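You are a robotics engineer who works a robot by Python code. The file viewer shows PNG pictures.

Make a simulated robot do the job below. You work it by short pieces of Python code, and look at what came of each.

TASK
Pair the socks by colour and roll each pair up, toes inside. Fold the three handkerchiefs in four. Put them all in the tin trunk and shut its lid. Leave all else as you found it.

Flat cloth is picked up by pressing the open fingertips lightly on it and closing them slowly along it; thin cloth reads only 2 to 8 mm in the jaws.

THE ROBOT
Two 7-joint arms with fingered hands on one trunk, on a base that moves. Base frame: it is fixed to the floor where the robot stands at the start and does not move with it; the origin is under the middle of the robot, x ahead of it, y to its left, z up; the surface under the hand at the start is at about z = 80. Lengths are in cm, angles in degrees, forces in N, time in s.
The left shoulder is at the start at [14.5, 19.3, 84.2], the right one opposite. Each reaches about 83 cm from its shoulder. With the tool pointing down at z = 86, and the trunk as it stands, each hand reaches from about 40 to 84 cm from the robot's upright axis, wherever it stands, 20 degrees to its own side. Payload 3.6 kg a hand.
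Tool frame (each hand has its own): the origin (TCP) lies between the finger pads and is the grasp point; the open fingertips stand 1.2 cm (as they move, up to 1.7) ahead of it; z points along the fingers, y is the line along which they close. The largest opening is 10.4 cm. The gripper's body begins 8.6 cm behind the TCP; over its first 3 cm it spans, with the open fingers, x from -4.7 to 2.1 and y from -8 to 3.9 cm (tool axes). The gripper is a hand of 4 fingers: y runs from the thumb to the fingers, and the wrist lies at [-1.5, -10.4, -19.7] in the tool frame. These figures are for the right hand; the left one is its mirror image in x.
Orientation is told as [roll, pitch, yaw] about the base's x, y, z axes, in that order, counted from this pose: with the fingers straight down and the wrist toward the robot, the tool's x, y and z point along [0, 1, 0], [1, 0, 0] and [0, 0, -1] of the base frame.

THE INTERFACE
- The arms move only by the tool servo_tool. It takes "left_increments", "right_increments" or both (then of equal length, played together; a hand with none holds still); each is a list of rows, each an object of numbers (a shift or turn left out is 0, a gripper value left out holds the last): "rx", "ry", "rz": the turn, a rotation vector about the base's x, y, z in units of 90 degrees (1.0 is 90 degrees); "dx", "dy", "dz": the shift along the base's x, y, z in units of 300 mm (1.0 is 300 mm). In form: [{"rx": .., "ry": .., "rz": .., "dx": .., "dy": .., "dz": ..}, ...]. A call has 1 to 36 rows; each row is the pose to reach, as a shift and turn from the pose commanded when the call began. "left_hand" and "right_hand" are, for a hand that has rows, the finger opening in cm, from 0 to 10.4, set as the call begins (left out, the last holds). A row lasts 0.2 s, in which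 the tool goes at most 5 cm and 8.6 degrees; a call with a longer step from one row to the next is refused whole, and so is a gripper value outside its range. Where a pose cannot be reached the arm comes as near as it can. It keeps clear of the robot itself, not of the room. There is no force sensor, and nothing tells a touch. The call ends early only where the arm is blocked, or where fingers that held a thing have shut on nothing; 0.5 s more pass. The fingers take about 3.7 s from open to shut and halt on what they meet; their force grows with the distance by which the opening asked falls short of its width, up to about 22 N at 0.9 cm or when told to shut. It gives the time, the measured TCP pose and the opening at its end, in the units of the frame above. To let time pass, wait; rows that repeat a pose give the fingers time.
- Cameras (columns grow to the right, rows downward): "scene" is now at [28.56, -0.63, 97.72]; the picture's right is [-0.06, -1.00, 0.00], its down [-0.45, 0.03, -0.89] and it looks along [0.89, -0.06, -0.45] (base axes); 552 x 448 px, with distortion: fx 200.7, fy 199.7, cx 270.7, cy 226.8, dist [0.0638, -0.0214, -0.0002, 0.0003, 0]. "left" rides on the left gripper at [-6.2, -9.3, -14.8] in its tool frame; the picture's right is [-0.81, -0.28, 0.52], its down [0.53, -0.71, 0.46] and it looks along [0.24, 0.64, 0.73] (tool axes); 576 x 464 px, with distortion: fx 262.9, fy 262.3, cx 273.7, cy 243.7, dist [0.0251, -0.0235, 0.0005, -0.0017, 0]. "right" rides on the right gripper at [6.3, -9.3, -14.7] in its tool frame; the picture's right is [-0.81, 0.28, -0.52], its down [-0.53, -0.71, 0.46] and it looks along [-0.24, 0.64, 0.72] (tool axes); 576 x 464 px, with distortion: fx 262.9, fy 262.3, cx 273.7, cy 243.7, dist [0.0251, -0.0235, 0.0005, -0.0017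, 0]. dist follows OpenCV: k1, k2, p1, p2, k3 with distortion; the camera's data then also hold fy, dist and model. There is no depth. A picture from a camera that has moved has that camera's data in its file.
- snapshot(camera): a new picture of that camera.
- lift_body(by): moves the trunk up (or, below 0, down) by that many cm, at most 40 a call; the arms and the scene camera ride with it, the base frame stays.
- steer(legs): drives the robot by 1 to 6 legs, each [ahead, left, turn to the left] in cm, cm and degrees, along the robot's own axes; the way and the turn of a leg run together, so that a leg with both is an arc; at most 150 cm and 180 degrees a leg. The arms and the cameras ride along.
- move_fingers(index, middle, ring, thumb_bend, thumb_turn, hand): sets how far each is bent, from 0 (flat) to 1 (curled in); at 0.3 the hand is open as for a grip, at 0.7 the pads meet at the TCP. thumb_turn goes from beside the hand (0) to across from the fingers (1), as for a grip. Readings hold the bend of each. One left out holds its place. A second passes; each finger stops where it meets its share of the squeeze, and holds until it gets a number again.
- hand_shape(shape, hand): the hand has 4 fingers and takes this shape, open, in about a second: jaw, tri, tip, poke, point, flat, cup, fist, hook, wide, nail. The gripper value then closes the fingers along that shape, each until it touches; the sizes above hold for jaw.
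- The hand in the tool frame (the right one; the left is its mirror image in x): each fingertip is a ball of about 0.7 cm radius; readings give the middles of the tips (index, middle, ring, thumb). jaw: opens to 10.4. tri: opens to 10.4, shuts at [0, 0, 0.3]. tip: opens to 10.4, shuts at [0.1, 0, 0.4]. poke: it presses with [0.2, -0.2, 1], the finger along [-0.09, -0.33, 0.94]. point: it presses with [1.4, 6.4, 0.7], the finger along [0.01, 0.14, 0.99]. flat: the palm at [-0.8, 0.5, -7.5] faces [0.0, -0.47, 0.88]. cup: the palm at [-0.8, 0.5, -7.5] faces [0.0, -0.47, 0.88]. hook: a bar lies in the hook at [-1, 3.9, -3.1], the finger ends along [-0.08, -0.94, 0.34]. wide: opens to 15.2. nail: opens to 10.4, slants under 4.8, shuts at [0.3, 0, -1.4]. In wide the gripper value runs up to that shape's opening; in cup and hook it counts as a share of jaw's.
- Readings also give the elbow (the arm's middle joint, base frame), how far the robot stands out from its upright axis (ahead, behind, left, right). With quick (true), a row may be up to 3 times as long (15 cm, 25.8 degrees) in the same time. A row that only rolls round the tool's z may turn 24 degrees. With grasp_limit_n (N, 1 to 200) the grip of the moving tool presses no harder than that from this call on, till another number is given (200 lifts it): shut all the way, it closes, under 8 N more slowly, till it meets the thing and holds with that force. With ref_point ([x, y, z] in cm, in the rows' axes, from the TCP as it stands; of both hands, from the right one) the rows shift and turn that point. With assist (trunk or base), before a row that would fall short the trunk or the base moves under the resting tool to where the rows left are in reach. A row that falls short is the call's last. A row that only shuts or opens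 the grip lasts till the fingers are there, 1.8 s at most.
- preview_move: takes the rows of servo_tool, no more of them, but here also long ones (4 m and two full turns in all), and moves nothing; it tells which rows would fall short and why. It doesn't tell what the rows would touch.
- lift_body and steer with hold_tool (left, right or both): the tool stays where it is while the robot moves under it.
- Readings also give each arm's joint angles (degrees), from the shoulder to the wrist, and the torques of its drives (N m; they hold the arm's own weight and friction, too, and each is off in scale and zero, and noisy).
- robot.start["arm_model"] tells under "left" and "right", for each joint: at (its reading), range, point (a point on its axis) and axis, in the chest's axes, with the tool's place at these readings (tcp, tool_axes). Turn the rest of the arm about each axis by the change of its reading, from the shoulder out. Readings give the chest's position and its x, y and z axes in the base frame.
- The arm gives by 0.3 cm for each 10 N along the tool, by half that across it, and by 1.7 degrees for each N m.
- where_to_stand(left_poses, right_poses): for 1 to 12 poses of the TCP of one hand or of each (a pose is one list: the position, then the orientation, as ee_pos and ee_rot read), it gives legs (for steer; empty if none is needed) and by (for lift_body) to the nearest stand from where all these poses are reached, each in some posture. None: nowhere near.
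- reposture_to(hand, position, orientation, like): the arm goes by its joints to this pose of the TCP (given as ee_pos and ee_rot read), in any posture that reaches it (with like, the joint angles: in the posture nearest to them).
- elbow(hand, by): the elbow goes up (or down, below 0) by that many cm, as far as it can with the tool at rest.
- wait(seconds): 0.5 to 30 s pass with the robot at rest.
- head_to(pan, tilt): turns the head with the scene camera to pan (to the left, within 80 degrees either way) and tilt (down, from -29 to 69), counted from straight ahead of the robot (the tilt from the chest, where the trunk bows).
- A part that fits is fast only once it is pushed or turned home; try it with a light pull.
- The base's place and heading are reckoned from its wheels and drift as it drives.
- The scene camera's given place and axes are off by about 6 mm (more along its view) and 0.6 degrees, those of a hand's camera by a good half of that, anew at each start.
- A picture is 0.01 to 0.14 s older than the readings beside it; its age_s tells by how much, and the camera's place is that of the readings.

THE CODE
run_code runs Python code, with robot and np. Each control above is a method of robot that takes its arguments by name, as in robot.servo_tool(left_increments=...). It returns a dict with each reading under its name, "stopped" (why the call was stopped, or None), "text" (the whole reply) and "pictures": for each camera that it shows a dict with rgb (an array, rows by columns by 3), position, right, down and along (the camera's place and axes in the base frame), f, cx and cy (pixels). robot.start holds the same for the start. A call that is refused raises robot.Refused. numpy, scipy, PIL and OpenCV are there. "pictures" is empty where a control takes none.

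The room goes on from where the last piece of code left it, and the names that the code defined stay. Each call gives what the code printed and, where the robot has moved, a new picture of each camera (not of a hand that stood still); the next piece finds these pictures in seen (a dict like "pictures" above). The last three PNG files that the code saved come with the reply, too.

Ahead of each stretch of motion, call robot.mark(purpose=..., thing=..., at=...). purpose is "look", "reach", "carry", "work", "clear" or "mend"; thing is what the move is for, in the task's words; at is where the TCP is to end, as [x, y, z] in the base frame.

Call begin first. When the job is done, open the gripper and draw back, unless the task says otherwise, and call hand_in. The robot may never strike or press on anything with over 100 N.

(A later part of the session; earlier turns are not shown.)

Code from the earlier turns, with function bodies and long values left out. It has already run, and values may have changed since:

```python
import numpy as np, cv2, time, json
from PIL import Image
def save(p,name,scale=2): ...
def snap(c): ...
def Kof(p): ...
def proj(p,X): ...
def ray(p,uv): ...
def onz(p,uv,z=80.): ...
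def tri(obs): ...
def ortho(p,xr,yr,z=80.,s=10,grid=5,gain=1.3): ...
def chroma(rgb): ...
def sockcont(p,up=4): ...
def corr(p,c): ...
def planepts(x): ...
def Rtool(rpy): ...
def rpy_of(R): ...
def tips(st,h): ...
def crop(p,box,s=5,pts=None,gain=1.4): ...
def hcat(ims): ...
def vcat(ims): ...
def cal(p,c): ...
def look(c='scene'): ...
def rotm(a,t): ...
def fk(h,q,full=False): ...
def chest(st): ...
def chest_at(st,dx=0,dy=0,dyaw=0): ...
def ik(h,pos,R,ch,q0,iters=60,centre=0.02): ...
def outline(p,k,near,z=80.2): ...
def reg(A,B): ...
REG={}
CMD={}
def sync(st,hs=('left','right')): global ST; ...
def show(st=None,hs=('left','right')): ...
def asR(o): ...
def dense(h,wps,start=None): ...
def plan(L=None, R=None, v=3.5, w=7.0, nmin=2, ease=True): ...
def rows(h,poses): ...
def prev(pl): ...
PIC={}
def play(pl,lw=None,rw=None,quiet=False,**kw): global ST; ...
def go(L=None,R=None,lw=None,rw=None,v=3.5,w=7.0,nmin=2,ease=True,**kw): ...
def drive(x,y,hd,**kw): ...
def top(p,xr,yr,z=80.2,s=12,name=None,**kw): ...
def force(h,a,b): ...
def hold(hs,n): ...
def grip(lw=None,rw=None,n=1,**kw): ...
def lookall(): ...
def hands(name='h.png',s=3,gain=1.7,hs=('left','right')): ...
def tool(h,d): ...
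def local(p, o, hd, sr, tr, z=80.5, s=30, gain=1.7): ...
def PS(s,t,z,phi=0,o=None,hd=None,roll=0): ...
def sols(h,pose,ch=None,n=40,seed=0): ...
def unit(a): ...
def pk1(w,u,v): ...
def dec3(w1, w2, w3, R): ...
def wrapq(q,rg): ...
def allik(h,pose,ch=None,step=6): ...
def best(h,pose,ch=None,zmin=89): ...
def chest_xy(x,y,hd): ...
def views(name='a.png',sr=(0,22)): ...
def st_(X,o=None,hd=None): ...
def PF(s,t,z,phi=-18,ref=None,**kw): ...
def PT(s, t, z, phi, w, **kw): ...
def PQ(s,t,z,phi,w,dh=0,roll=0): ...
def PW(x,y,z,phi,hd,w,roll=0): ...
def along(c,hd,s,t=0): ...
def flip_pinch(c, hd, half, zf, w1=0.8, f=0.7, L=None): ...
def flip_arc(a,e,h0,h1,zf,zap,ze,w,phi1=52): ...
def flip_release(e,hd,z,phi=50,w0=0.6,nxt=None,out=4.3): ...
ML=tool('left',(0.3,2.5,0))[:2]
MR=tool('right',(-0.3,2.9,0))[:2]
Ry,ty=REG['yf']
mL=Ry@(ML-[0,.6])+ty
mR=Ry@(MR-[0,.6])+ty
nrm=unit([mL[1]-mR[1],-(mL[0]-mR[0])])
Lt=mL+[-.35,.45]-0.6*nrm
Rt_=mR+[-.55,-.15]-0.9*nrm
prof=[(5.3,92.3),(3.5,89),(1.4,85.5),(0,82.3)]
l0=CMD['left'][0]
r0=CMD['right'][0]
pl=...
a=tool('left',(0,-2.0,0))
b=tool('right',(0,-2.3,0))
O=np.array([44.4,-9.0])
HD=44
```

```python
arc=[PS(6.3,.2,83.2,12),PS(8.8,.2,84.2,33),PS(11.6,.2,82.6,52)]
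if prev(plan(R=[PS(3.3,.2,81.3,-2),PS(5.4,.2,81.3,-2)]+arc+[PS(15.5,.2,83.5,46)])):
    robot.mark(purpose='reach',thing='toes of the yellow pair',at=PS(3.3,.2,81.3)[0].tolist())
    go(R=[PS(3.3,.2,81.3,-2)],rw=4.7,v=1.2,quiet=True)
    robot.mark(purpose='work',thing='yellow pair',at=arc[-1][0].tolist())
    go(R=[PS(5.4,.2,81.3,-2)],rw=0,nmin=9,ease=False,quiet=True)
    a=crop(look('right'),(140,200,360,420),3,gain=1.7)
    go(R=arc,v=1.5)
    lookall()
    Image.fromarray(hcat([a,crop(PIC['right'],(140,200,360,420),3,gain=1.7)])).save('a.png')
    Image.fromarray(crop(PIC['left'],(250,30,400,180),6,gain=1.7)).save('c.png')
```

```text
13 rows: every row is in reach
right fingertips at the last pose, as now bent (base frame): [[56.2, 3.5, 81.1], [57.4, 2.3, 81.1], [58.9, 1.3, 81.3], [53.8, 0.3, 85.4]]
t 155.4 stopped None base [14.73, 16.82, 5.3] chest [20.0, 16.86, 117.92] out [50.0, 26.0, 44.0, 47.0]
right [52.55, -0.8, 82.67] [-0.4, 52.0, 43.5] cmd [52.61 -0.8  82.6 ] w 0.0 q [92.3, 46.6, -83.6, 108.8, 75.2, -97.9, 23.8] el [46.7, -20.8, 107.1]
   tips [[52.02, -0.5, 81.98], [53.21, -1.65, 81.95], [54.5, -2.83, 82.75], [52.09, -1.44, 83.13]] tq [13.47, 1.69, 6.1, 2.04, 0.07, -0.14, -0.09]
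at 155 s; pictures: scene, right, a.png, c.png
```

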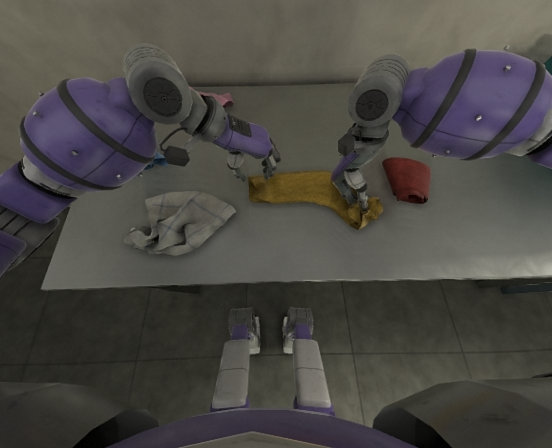

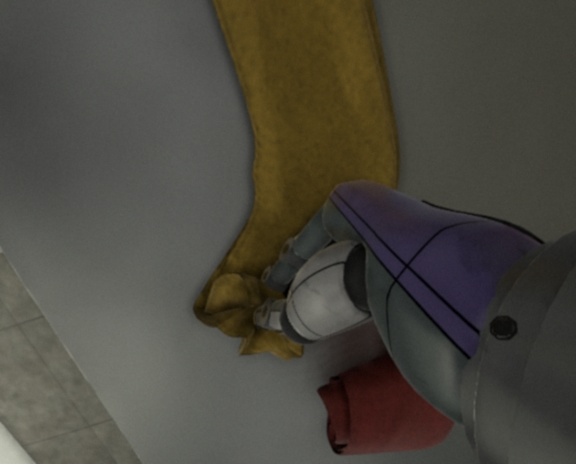

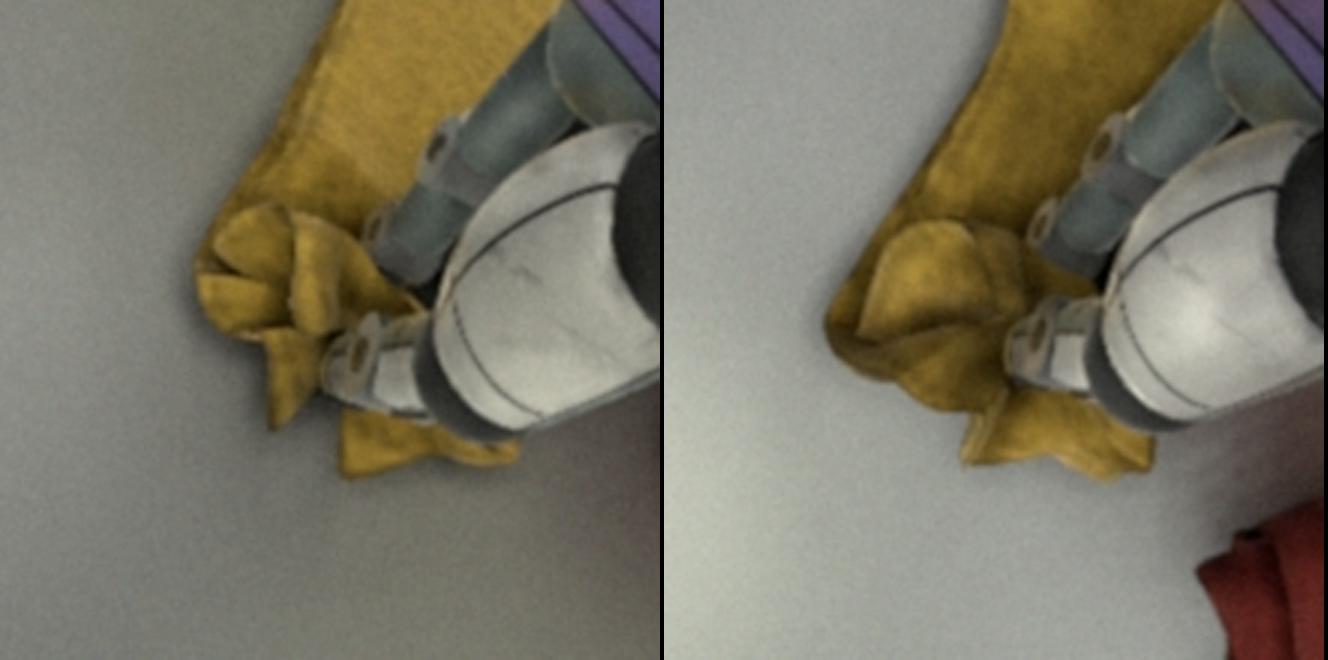

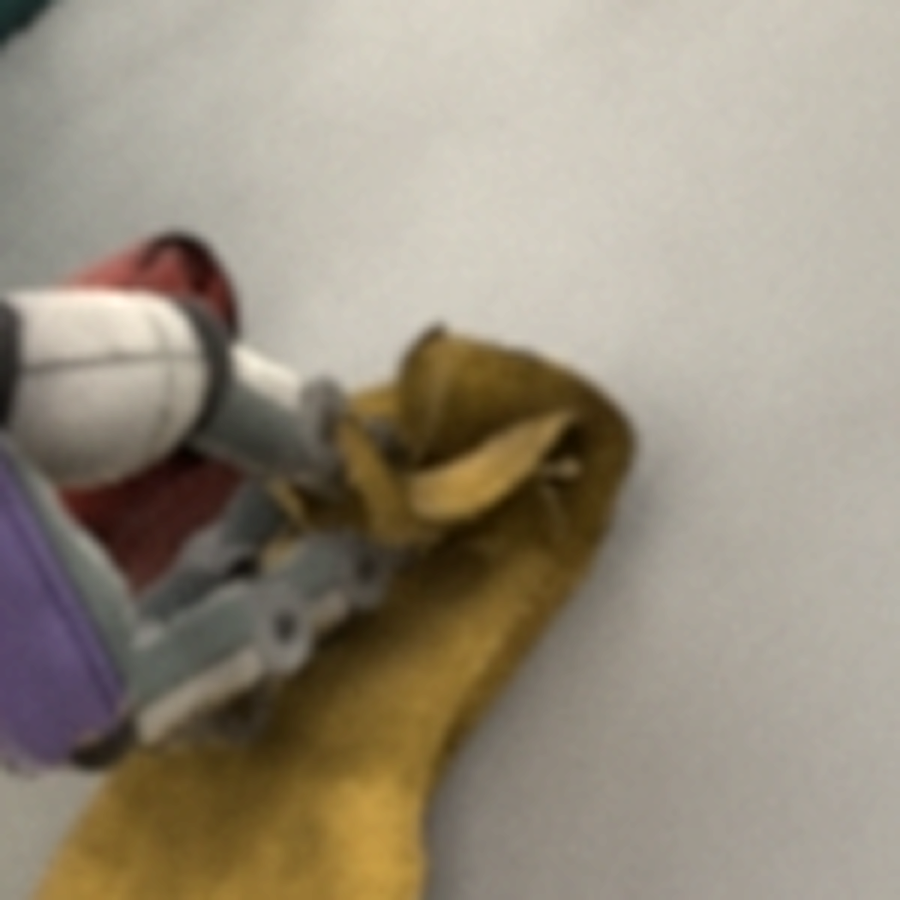

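```python
go(R=[PS(13.0,.3,82.4,54)],v=1,quiet=True)
robot.mark(purpose='clear',thing='yellow pair',at=PS(8,0,88)[0].tolist())
e=PS(13.1,.3,0)[0][:2]
flip_release(e,44,81.9,54,w0=0.0,nxt=PS(10,0,0)[0][:2],out=3.6)
views(sr=(2,24))
Image.fromarray(crop(PIC['left'],(250,30,400,180),6,gain=1.7)).save('c.png')
```

```text
t 160.9 stopped None base [14.74, 16.82, 5.3] chest [20.01, 16.86, 117.92] out [47.0, 26.0, 44.0, 57.0]
right [50.1, -3.66, 87.85] [-0.1, -4.8, 44.2] cmd [50.05 -3.54 87.91] w 2.83 q [73.1, 98.3, -76.2, 143.9, 50.0, -27.4, 24.7] el [25.6, -33.4, 118.7]
   tips [[51.19, -1.68, 87.62], [52.41, -2.94, 87.63], [53.68, -4.17, 87.95], [48.51, -5.11, 87.37]] tq [4.29, 6.18, 5.06, 1.9, 0.05, 0.57, -0.03]
at 161 s; pictures: scene, right, a.png, c.png
```

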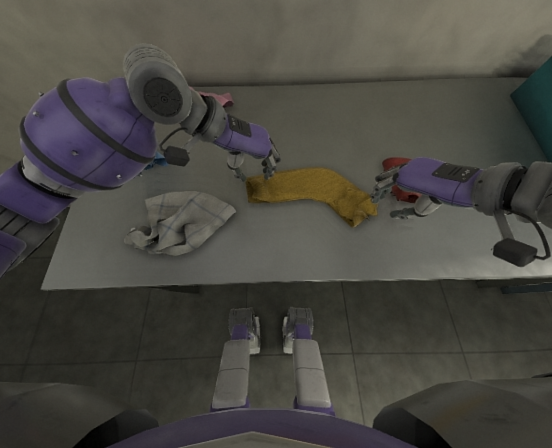

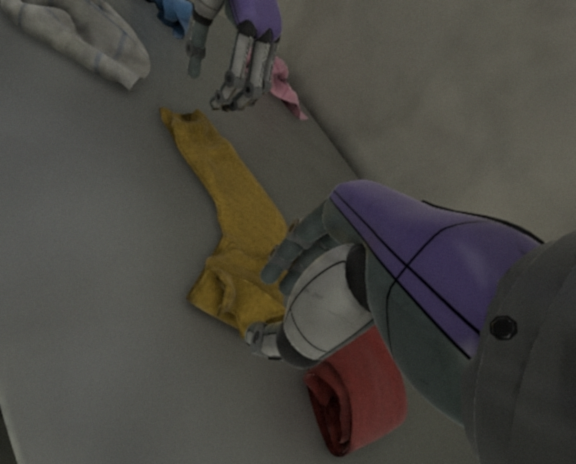

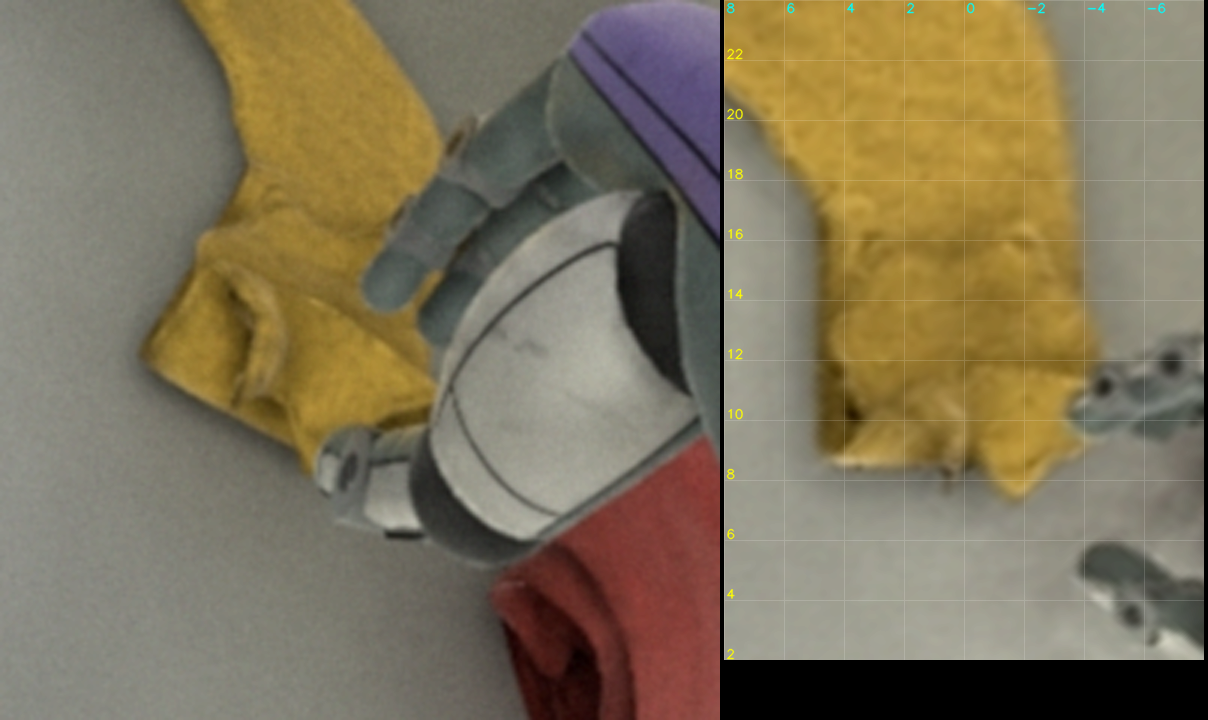

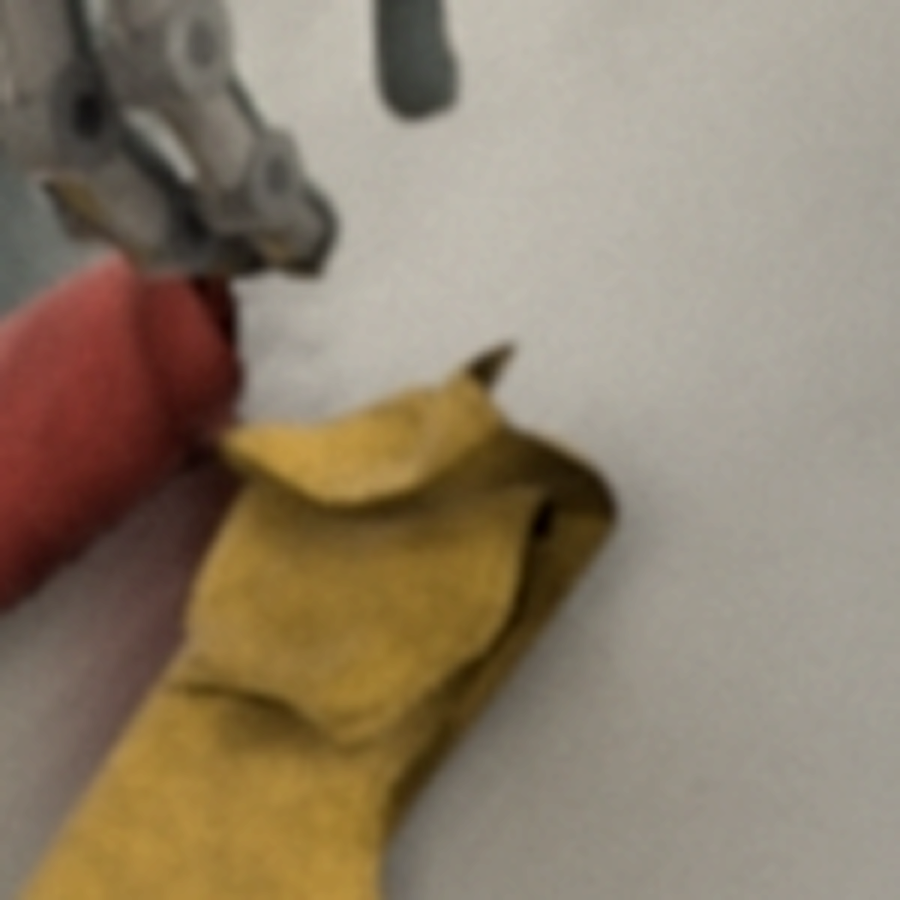

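```python
wp=[PQ(6.8,.9,86,2,2.8),PQ(6.0,.9,83.6,5,2.8),PQ(10,.9,83.4,8,2.8),PQ(14.8,.9,82.7,12,2.8),PQ(15,.7,86,0,2.8)]
pl=plan(R=wp,v=1.6)
if prev(pl):
    robot.mark(purpose='work',thing='yellow pair',at=wp[3][0].tolist())
    play(pl)
    views(sr=(2,24))
    Image.fromarray(crop(PIC['left'],(250,30,400,180),6,gain=1.7)).save('c.png')
```

```text
14 rows: right hand would fall short: row 1, 2, 3, 4 (row 1: joint 4 at its end (1 is at the shoulder); short by 0.5 cm and 1.0 degrees; another posture of the arm reaches the last pose; with assist the robot looks for a place from which the rows are in reach)
right fingertips at the last pose, as now bent (base frame): [[54.3, 2.3, 86.0], [55.5, 1.1, 86.0], [56.7, -0.1, 86.3], [51.6, -1.1, 86.1]]
at 161 s; pictures: scene
```

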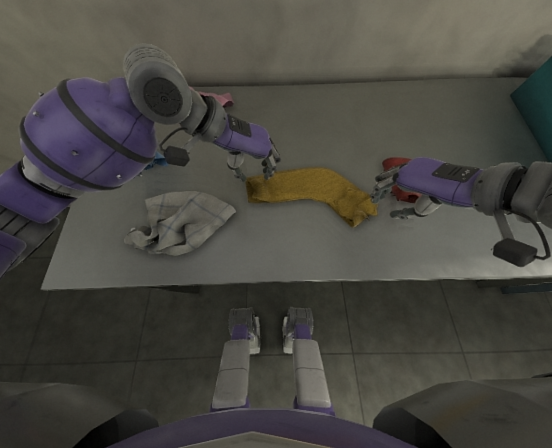

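```python
wp=[PQ(6.8,.9,86.2,13,2.8),PQ(6.0,.9,83.6,15,2.8),PQ(10,.9,83.4,14,2.8),PQ(14.8,.9,82.7,12,2.8),PQ(15,.7,86,0,2.8)]
pl=plan(R=wp,v=1.6)
if prev(pl):
    robot.mark(purpose='work',thing='yellow pair',at=wp[3][0].tolist())
    play(pl)
    views(sr=(2,24))
    Image.fromarray(crop(PIC['left'],(250,30,400,180),6,gain=1.7)).save('c.png')
```

```text
14 rows: right hand would fall short: row 1, 2, 3, 4 (row 1: joint 4 at its end (1 is at the shoulder); short by 0.6 cm and 2.0 degrees; another posture of the arm reaches the last pose; with assist the robot looks for a place from which the rows are in reach)
right fingertips at the last pose, as now bent (base frame): [[54.3, 2.3, 86.0], [55.5, 1.1, 86.0], [56.7, -0.1, 86.3], [51.6, -1.1, 86.1]]
at 161 s; pictures: scene
```

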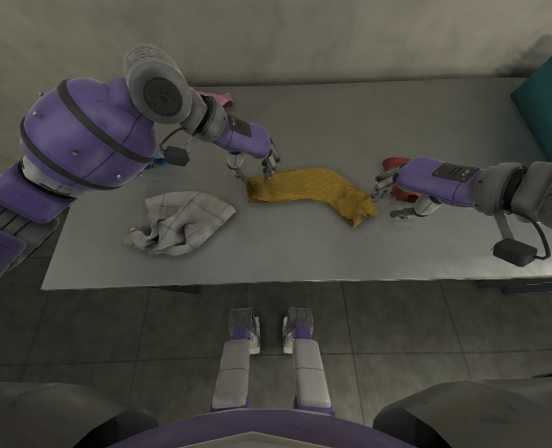

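```python
wp=[PQ(7.2,.7,85.8,2,2.8,18),PQ(6.2,.7,83.6,5,2.8,16),PQ(10,.8,83.4,8,2.8,8),PQ(14.8,.9,82.7,12,2.8),PQ(15,.7,86,0,2.8)]
pl=plan(R=wp,v=1.6)
if prev(pl):
    robot.mark(purpose='work',thing='yellow pair',at=wp[3][0].tolist())
    play(pl)
    views(sr=(2,24))
    Image.fromarray(crop(PIC['left'],(250,30,400,180),6,gain=1.7)).save('c.png')
```

```text
14 rows: every row is in reach
right fingertips at the last pose, as now bent (base frame): [[54.3, 2.3, 86.0], [55.5, 1.1, 86.0], [56.7, -0.1, 86.3], [51.6, -1.1, 86.1]]
t 164.0 stopped None base [14.73, 16.82, 5.3] chest [19.98, 16.85, 117.96] out [47.0, 26.0, 44.0, 56.0]
right [53.11, 0.5, 86.39] [0.1, 0.0, 44.1] cmd [53.18  0.45 86.4 ] w 2.81 q [71.7, 81.6, -68.4, 139.7, 50.5, -45.4, 28.3] el [32.0, -32.0, 112.5]
   tips [[54.18, 2.46, 85.98], [55.4, 1.2, 85.99], [56.69, -0.02, 86.3], [51.5, -0.97, 86.09]] tq [7.36, 5.5, 5.56, 2.3, -0.09, 0.49, -0.03]
at 164 s; pictures: scene, right, a.png, c.png
```

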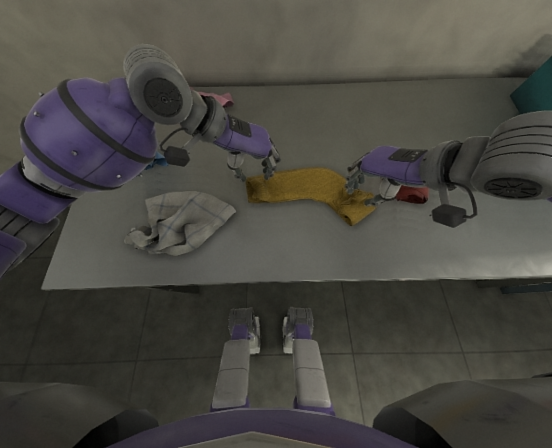

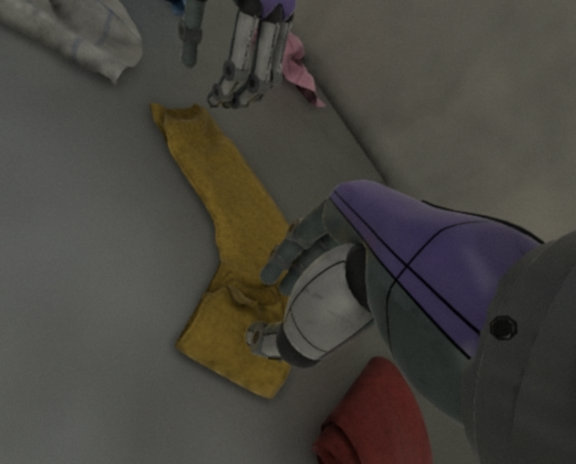

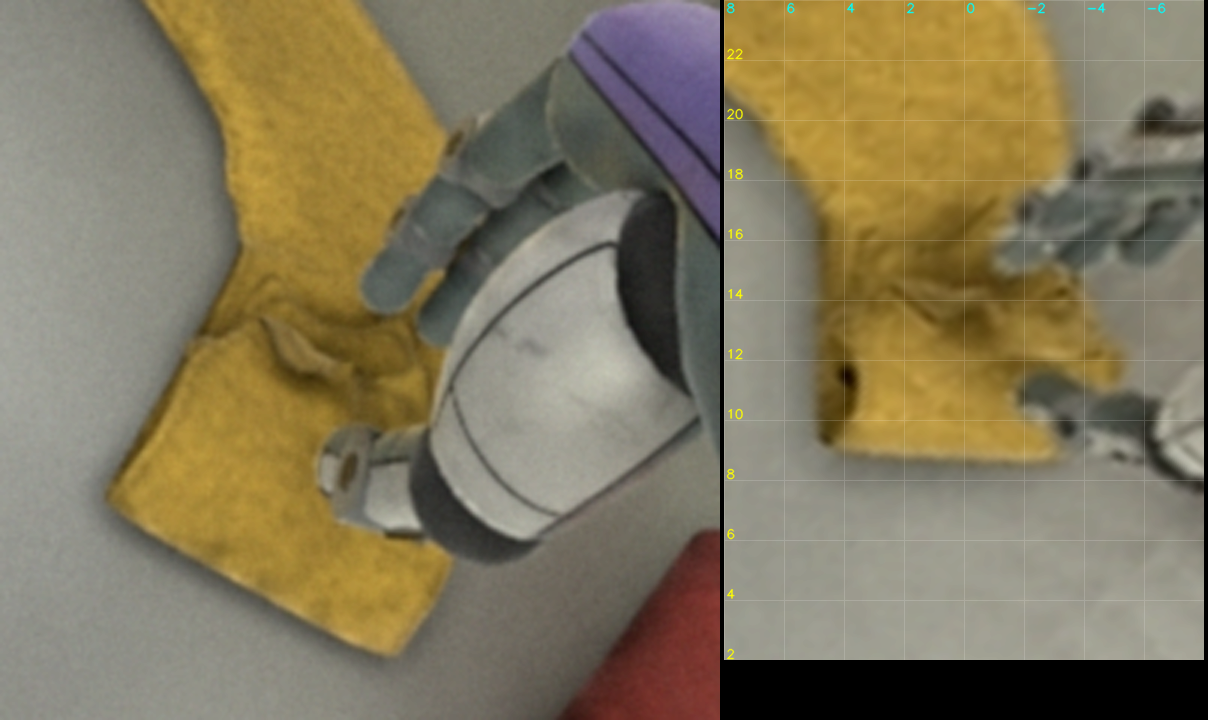

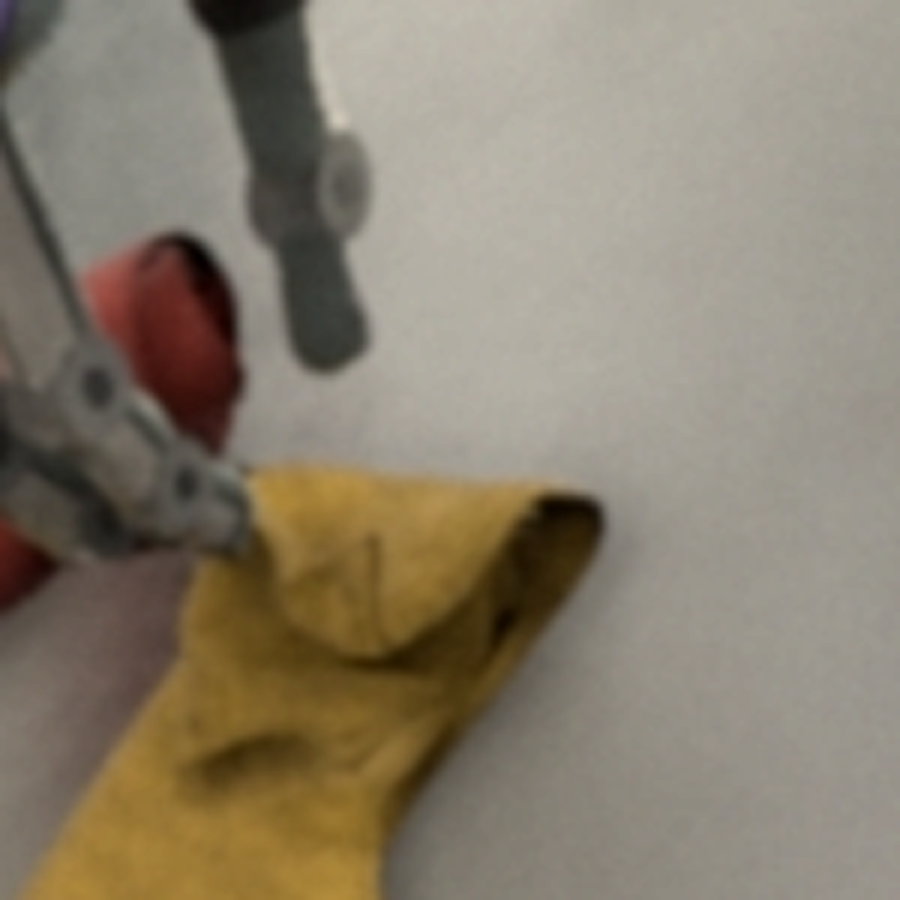

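```python
c=PS(11.8,.7,0)[0][:2];e=PS(19.4,1.7,0)[0][:2]
robot.mark(purpose='work',thing='yellow pair',at=[*e,83.3])
a=flip_pinch(c,45,3.1,81.7,w1=0.8,f=0.7,L=[((58,36,94),[0,0,-70])])
im=crop(look('right'),(140,200,360,420),3,gain=1.7)
pl=flip_arc(a,e,45,58,81.7,85.3,82.1,0.6,54)
if prev(pl): play(pl,rw=0.4)
lookall()
Image.fromarray(hcat([im,crop(PIC['right'],(140,200,360,420),3,gain=1.7)])).save('a.png')
Image.fromarray(hcat([local(PIC['scene'],O,HD,(6,30),(-8,10),z=81.5,s=28),crop(PIC['left'],(250,40,380,170),5,gain=1.7)])).save('c.png')
```

```text
t 169.0 stopped None base [14.73, 16.82, 5.3] chest [19.99, 16.86, 117.96] out [50.0, 26.0, 51.0, 54.0]
right [52.23, -0.46, 82.42] [0.0, 18.0, 44.9] cmd [52.23 -0.47 82.43] w 0.69 q [76.5, 69.4, -71.6, 131.7, 58.2, -66.2, 23.6] el [36.8, -29.3, 108.7]
   tips [[52.26, 0.43, 81.84], [53.49, -0.72, 81.96], [54.51, -2.03, 82.28], [51.95, -0.68, 82.61]] tq [8.94, 4.59, 5.34, 2.41, -0.07, 0.33, -0.02]
9 rows: every row is in reach
right fingertips at the last pose, as now bent (base frame): [[56.6, 5.9, 82.4], [58.1, 5.1, 82.4], [59.5, 4.3, 82.7], [56.8, 5.0, 83.5]]
t 171.5 stopped None base [14.73, 16.81, 5.3] chest [19.98, 16.85, 118.02] out [54.0, 26.0, 51.0, 39.0]
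right [57.01, 5.47, 83.14] [-0.2, 53.9, 57.7] cmd [57.03  5.47 83.16] w 0.43 q [93.4, 30.0, -82.0, 94.8, 71.8, -103.8, 11.5] el [50.6, -12.9, 105.7]
   tips [[56.59, 5.94, 82.19], [58.1, 5.06, 82.13], [59.58, 4.48, 82.43], [56.59, 4.77, 83.76]] tq [15.57, -0.6, 5.92, 1.7, 0.19, -0.41, -0.07]
at 171 s; pictures: scene, right, left, a.png, c.png
```

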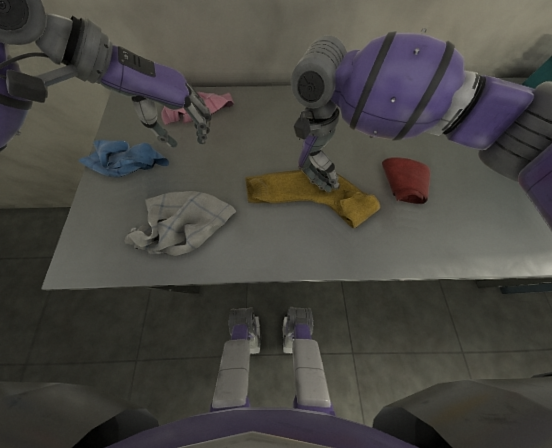

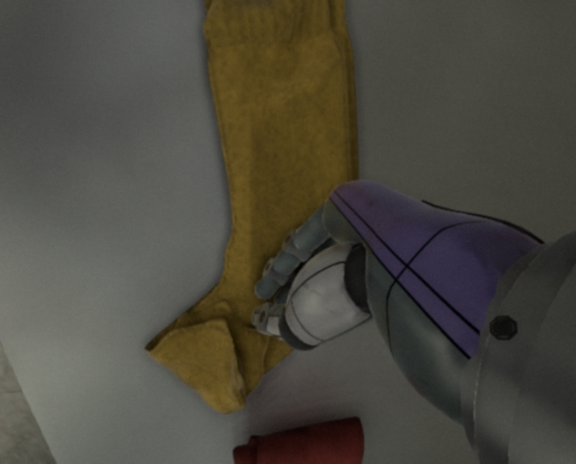

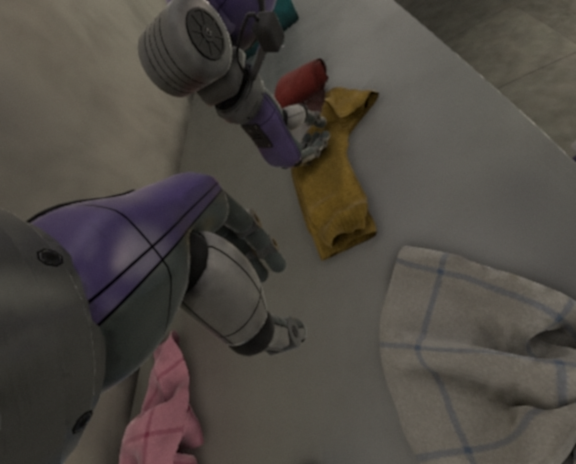

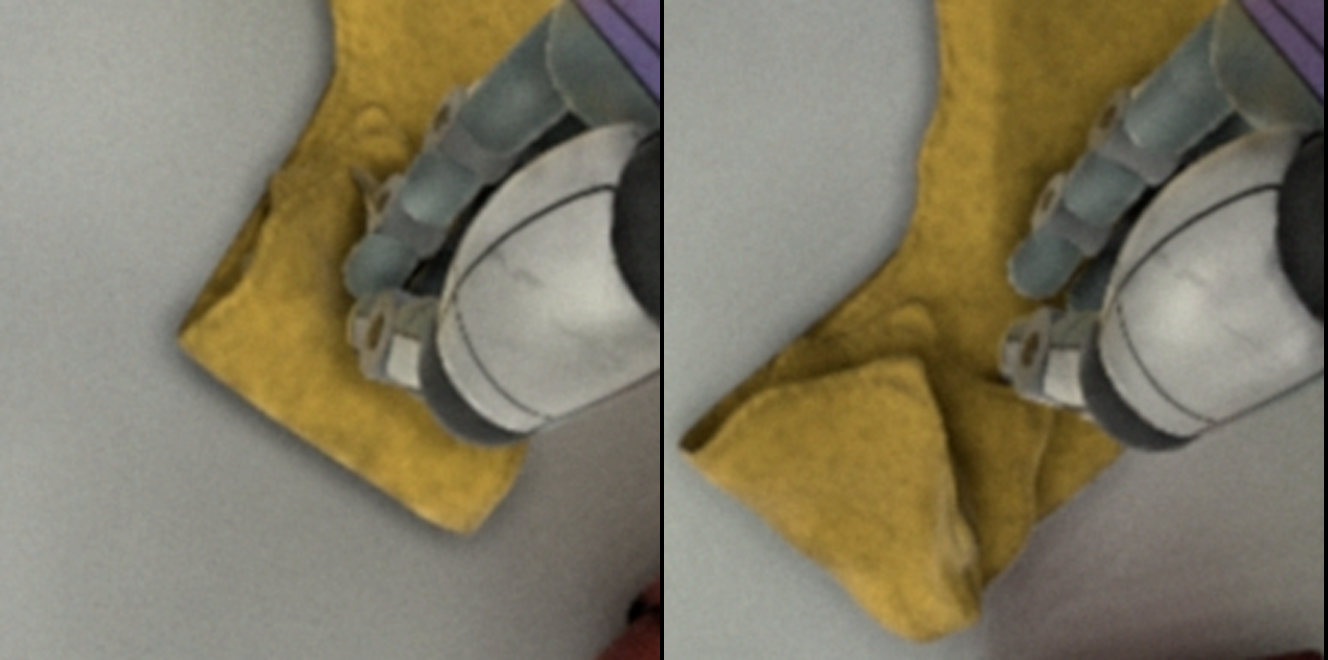

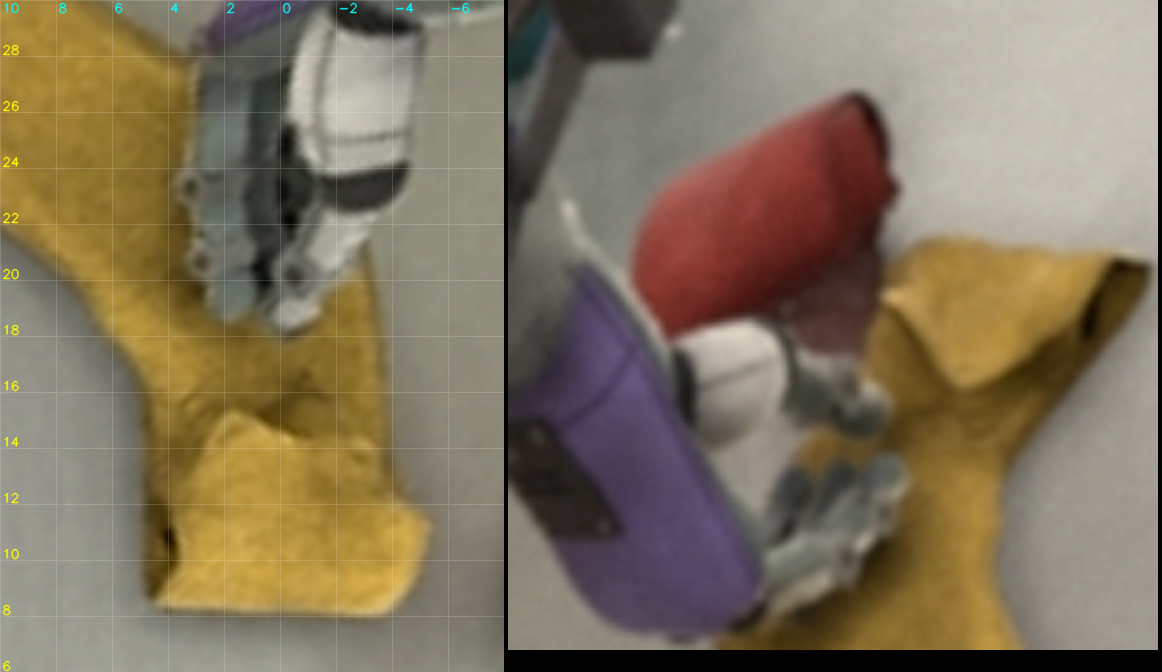

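```python
def two_pt(a,hd,zf,back,zt):
    # front pads at a (height zf), thumb 'back' cm behind at height zt
    phi=np.degrees(np.arctan2(zt-zf,back));w=float(np.hypot(back,zt-zf)-1.42)
    return PW(*a,zf,phi,hd,w),w
def flip_set(a,hd,zf,back,L=None,via=None):
    ps,w=two_pt(a,hd,zf,back,80.92)
    hv=(ps[0]+[0,0,4.5],ps[1])
    go(L=None if L is None else [L]*(1+len(via or [])),R=(via or [])+[hv],rw=w,nmin=4,quiet=True)
    go(R=[ps],v=1.6,quiet=True)
def flip_close(a,hd,zf,back,low,w1=0.8):
    b1=(w1+1.42)*np.cos(np.radians(18));z1=zf+(w1+1.42)*np.sin(np.radians(18))
    n=int(np.ceil((back-b1)/0.5));out=[]
    for b in np.linspace(back,b1,n+1)[1:]:
        zt=80.92 if b>low else 80.92+(z1-80.92)*(low-b)/(low-b1)
        out.append(two_pt(a,hd,zf,b,zt)[0])
    play({'right':out},rw=w1)
a=PS(12.2,.6,0)[0][:2]
robot.mark(purpose='mend',thing='yellow pair',at=[*a,82])
flip_set(a,46,81.7,6.0,via=[PQ(19,1.4,85.5,35,2,10)])
lookall()
Image.fromarray(hcat([crop(PIC['right'],(140,200,360,420),3,gain=1.7),crop(PIC['left'],(280,50,410,180),5,gain=1.7)])).save('a.png')
```

```text
at 176 s; pictures: scene, right, a.png
```

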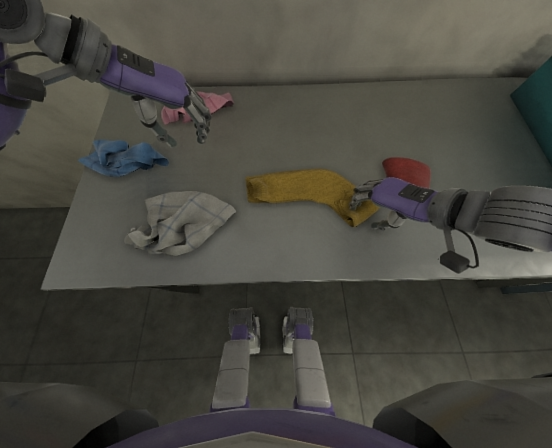

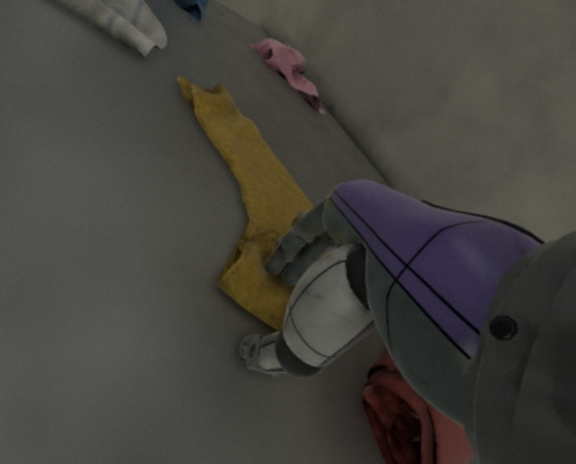

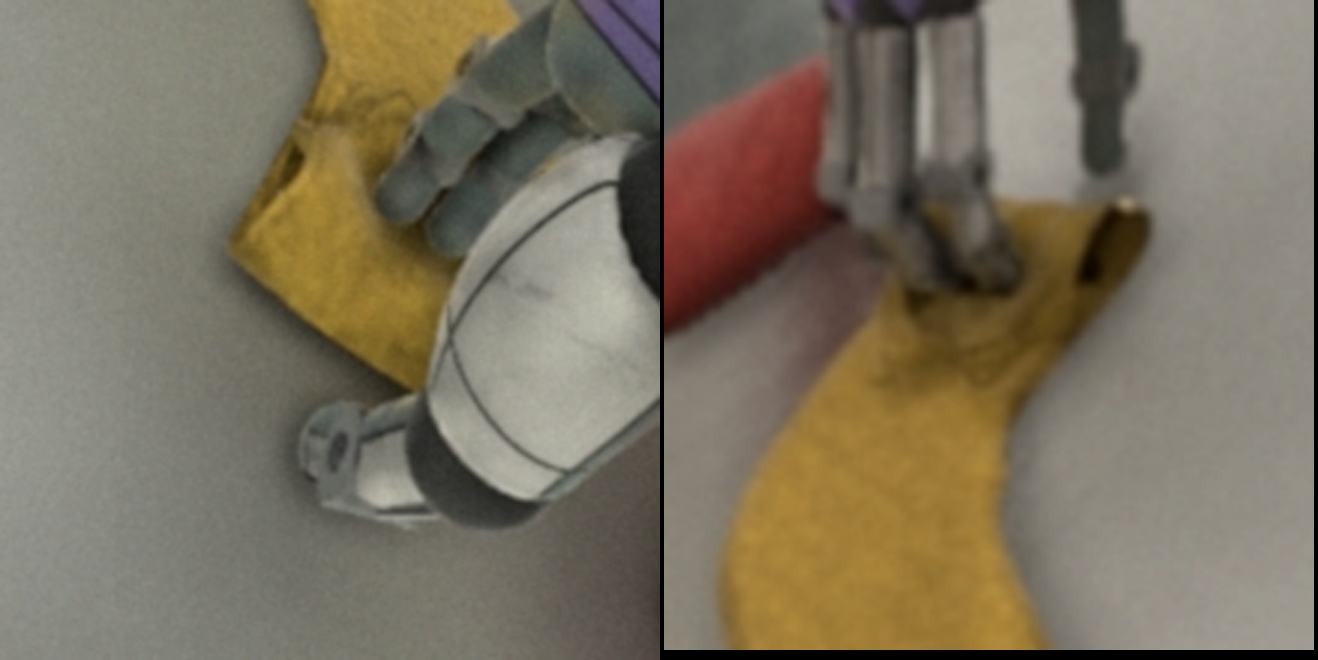

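```python
robot.mark(purpose='work',thing='yellow pair',at=[*e,83.3])
flip_close(a,46,81.7,6.0,3.3)
lookall()
Image.fromarray(hcat([crop(PIC['right'],(140,200,360,420),3,gain=1.7),crop(PIC['left'],(280,50,410,180),5,gain=1.7)])).save('a.png')
```

```text
Traceback (most recent call last):
  File "code61", line 3, in <module>
    flip_close(a,46,81.7,6.0,3.3)
    ~~~~~~~~~~^^^^^^^^^^^^^^^^^^^
  File "code60", line 17, in flip_close
    play({'right':out},rw=w1)
    ~~~~^^^^^^^^^^^^^^^^^^^^^
  File "code11", line 59, in play
    r=robot.servo_tool(**args,**kw);ST=r
Refused: row 7 steps farther than a row can; nothing moved
at 176 s; pictures: scene
```

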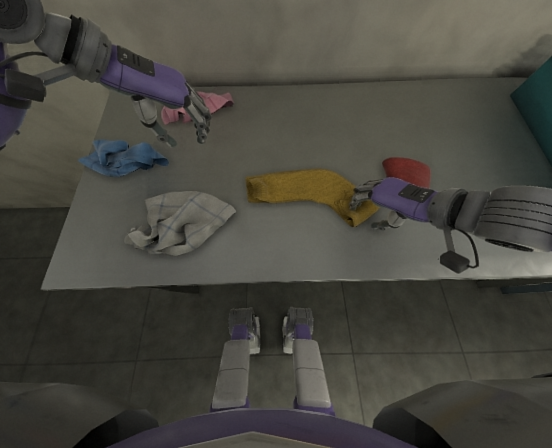

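```python
def flip_close(a,hd,zf,back,low,w1=0.8):
    b1=w1+1.42
    n=int(np.ceil((back-b1)/0.5));out=[];phi=np.degrees(np.arctan2(80.92-zf,back))
    for b in np.linspace(back,b1,n+1)[1:]:
        if b>low: phi=np.degrees(np.arctan2(80.92-zf,b));d=np.hypot(b,zf-80.92)
        else: phi=min(18,phi+8);d=b if len(out)==n-1 else b/np.cos(np.radians(phi))
        out.append(PW(*a,zf,phi,hd,d-1.42))
    while phi<10:
        phi+=8;out.append(PW(*a,zf,phi,hd,w1))
    play({'right':out},rw=w1)
flip_close(a,46,81.7,6.0,3.6)
lookall()
Image.fromarray(hcat([crop(PIC['right'],(140,200,360,420),3,gain=1.7),crop(PIC['left'],(280,50,410,180),5,gain=1.7)])).save('a.png')
```

```text
t 178.0 stopped None base [14.73, 16.81, 5.3] chest [19.97, 16.85, 117.9] out [50.0, 26.0, 51.0, 55.0]
right [52.02, -0.79, 82.38] [0.0, 12.1, 46.0] cmd [52.06 -0.82 82.32] w 0.66 q [74.8, 74.7, -72.9, 134.1, 55.3, -56.7, 22.7] el [34.7, -30.6, 110.1]
   tips [[52.07, 0.11, 81.83], [53.31, -0.85, 81.86], [54.27, -2.29, 82.19], [51.3, -1.35, 82.33]] tq [7.94, 4.68, 5.23, 2.44, 0.07, 0.28, -0.02]
at 178 s; pictures: scene, right, a.png
```

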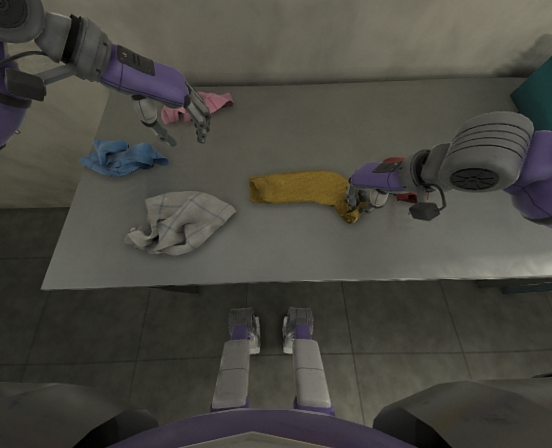

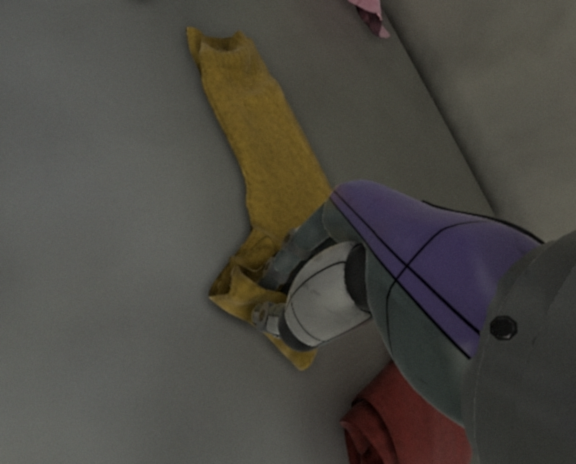

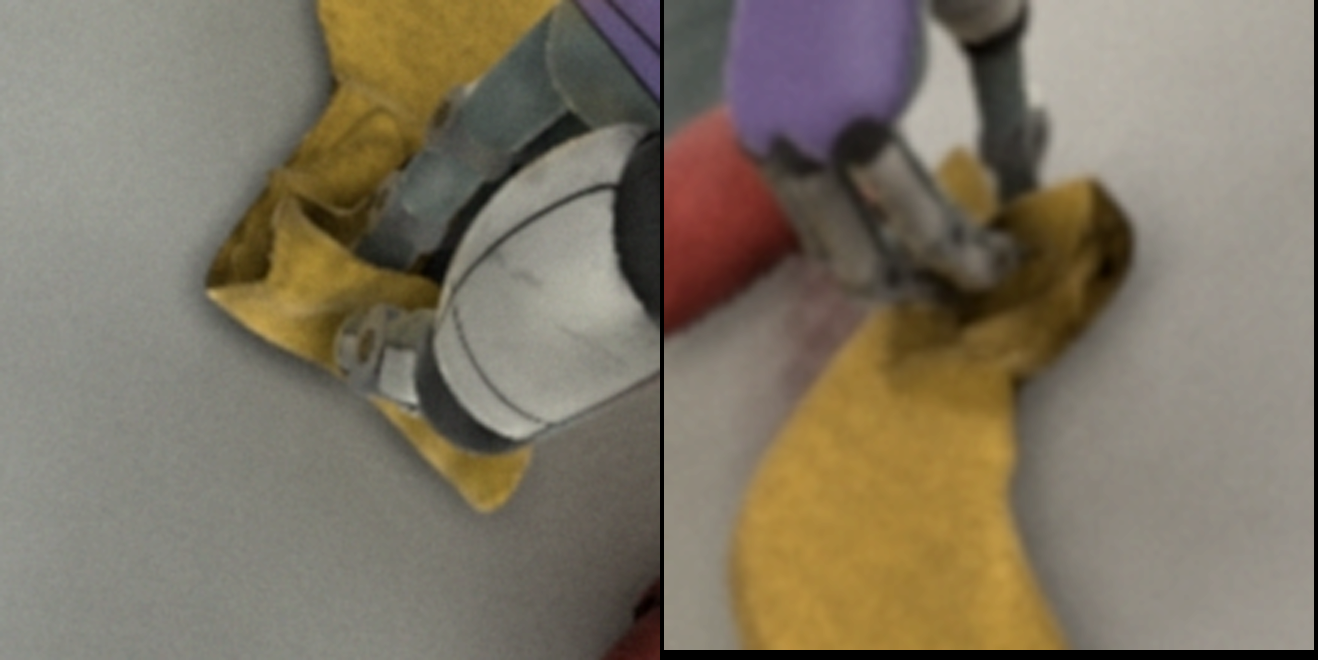

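```python
e=PS(19.3,1.6,0)[0][:2]
pl=flip_arc(a,e,46,58,81.7,85.3,82.1,0.4,54)
if prev(pl): play(pl,rw=0.0)
lookall()
Image.fromarray(hcat([crop(PIC['right'],(140,200,360,420),3,gain=1.7),local(PIC['scene'],O,HD,(6,30),(-8,10),z=81.5,s=28)])).save('a.png')
Image.fromarray(crop(PIC['left'],(260,60,390,190),5,gain=1.7)).save('c.png')
```

```text
10 rows: every row is in reach
right fingertips at the last pose, as now bent (base frame): [[56.6, 5.8, 82.2], [58.1, 5.0, 82.2], [59.5, 4.1, 82.6], [56.6, 4.8, 83.7]]
t 180.5 stopped None base [14.73, 16.81, 5.3] chest [20.0, 16.85, 117.95] out [54.0, 26.0, 51.0, 39.0]
right [57.06, 5.36, 83.04] [0.1, 54.0, 58.1] cmd [57.06  5.37 83.08] w 0.0 q [94.5, 30.2, -83.4, 94.7, 72.8, -102.9, 11.4] el [50.8, -12.9, 106.0]
   tips [[56.69, 5.71, 82.19], [58.33, 4.77, 82.0], [59.39, 4.04, 82.93], [57.49, 5.16, 83.1]] tq [15.62, 0.55, 6.31, 2.2, 0.06, -0.2, -0.02]
at 181 s; pictures: scene, right, a.png, c.png
```

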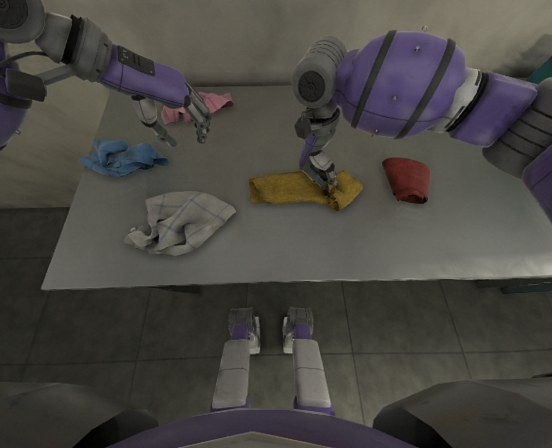

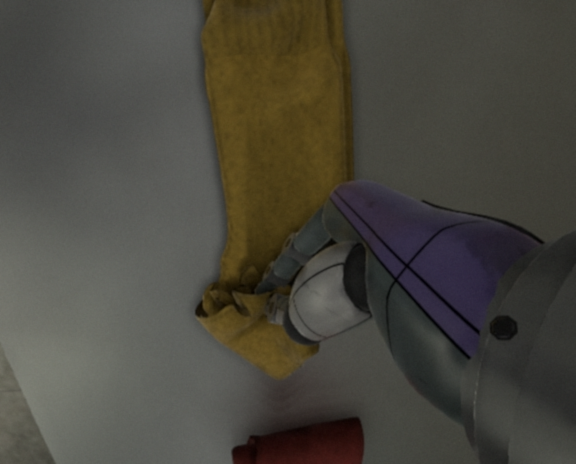

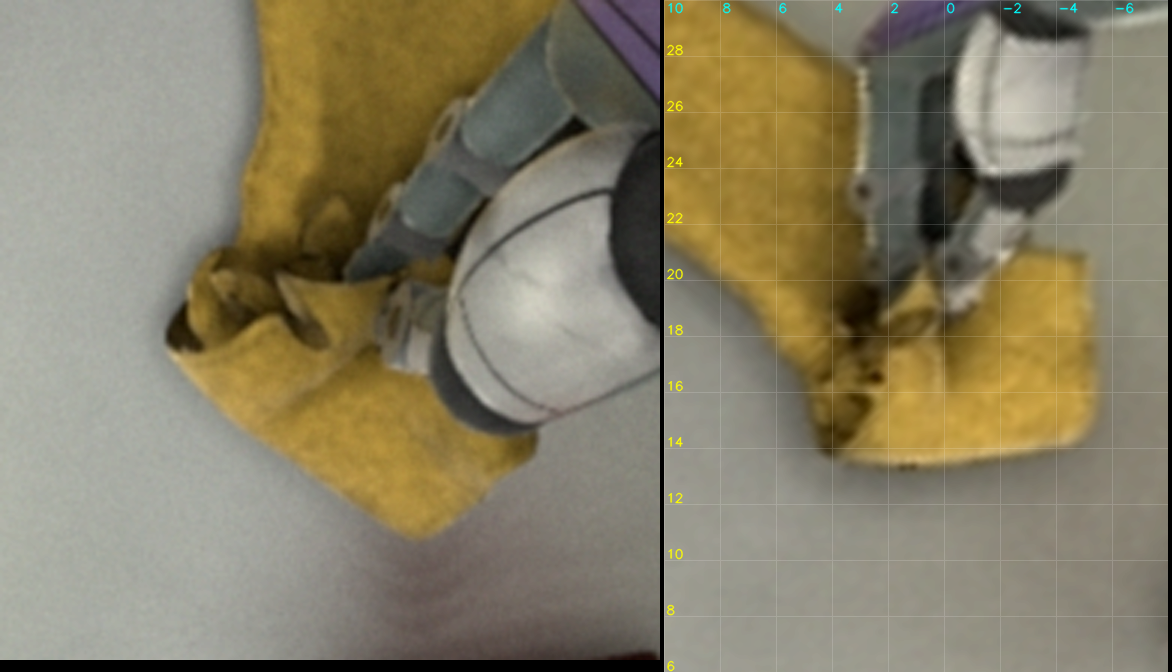

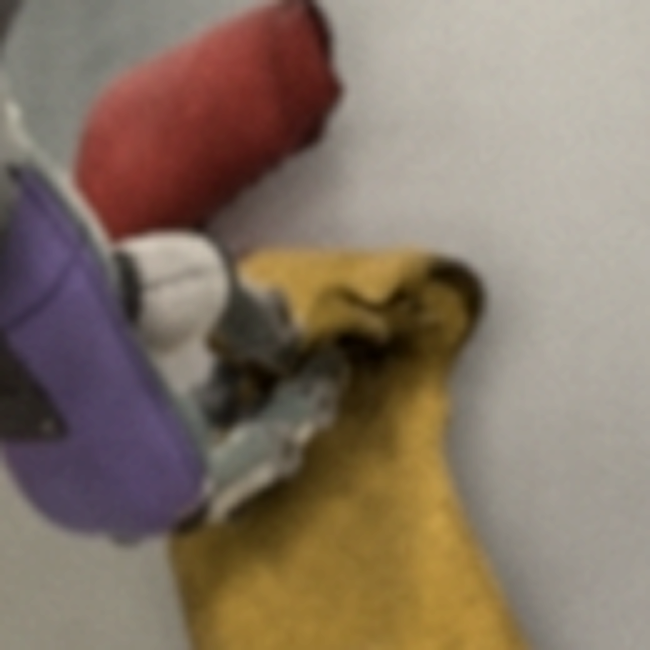

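```python
e=PS(20.7,2.2,0)[0][:2]
go(R=[PW(*e,82.1,55,61,.4)],v=1,quiet=True)
robot.mark(purpose='clear',thing='yellow pair',at=[*PS(17,1,0)[0][:2],88])
flip_release(e,61,82.1,55,w0=0.0,nxt=PS(18.5,1.2,0)[0][:2],out=3.8)
lookall()
Image.fromarray(hcat([crop(PIC['right'],(140,200,360,420),3,gain=1.7),local(PIC['scene'],O,HD,(8,32),(-8,12),z=81.5,s=28)])).save('a.png')
Image.fromarray(crop(PIC['left'],(260,60,390,190),6,gain=1.7)).save('c.png')
```

```text
t 185.8 stopped None base [14.74, 16.82, 5.3] chest [19.99, 16.86, 118.0] out [50.0, 26.0, 51.0, 56.0]
right [55.8, 2.87, 88.1] [0.0, -4.9, 61.1] cmd [55.83  2.84 88.11] w 2.83 q [77.6, 77.5, -68.5, 131.1, 74.5, -40.1, -4.0] el [34.1, -31.2, 111.8]
   tips [[56.37, 5.02, 87.89], [57.85, 4.22, 87.89], [59.26, 3.37, 88.31], [54.72, 1.01, 87.63]] tq [8.81, 4.87, 5.92, 1.96, 0.2, 0.62, 0.04]
at 186 s; pictures: scene, right, a.png, c.png
```

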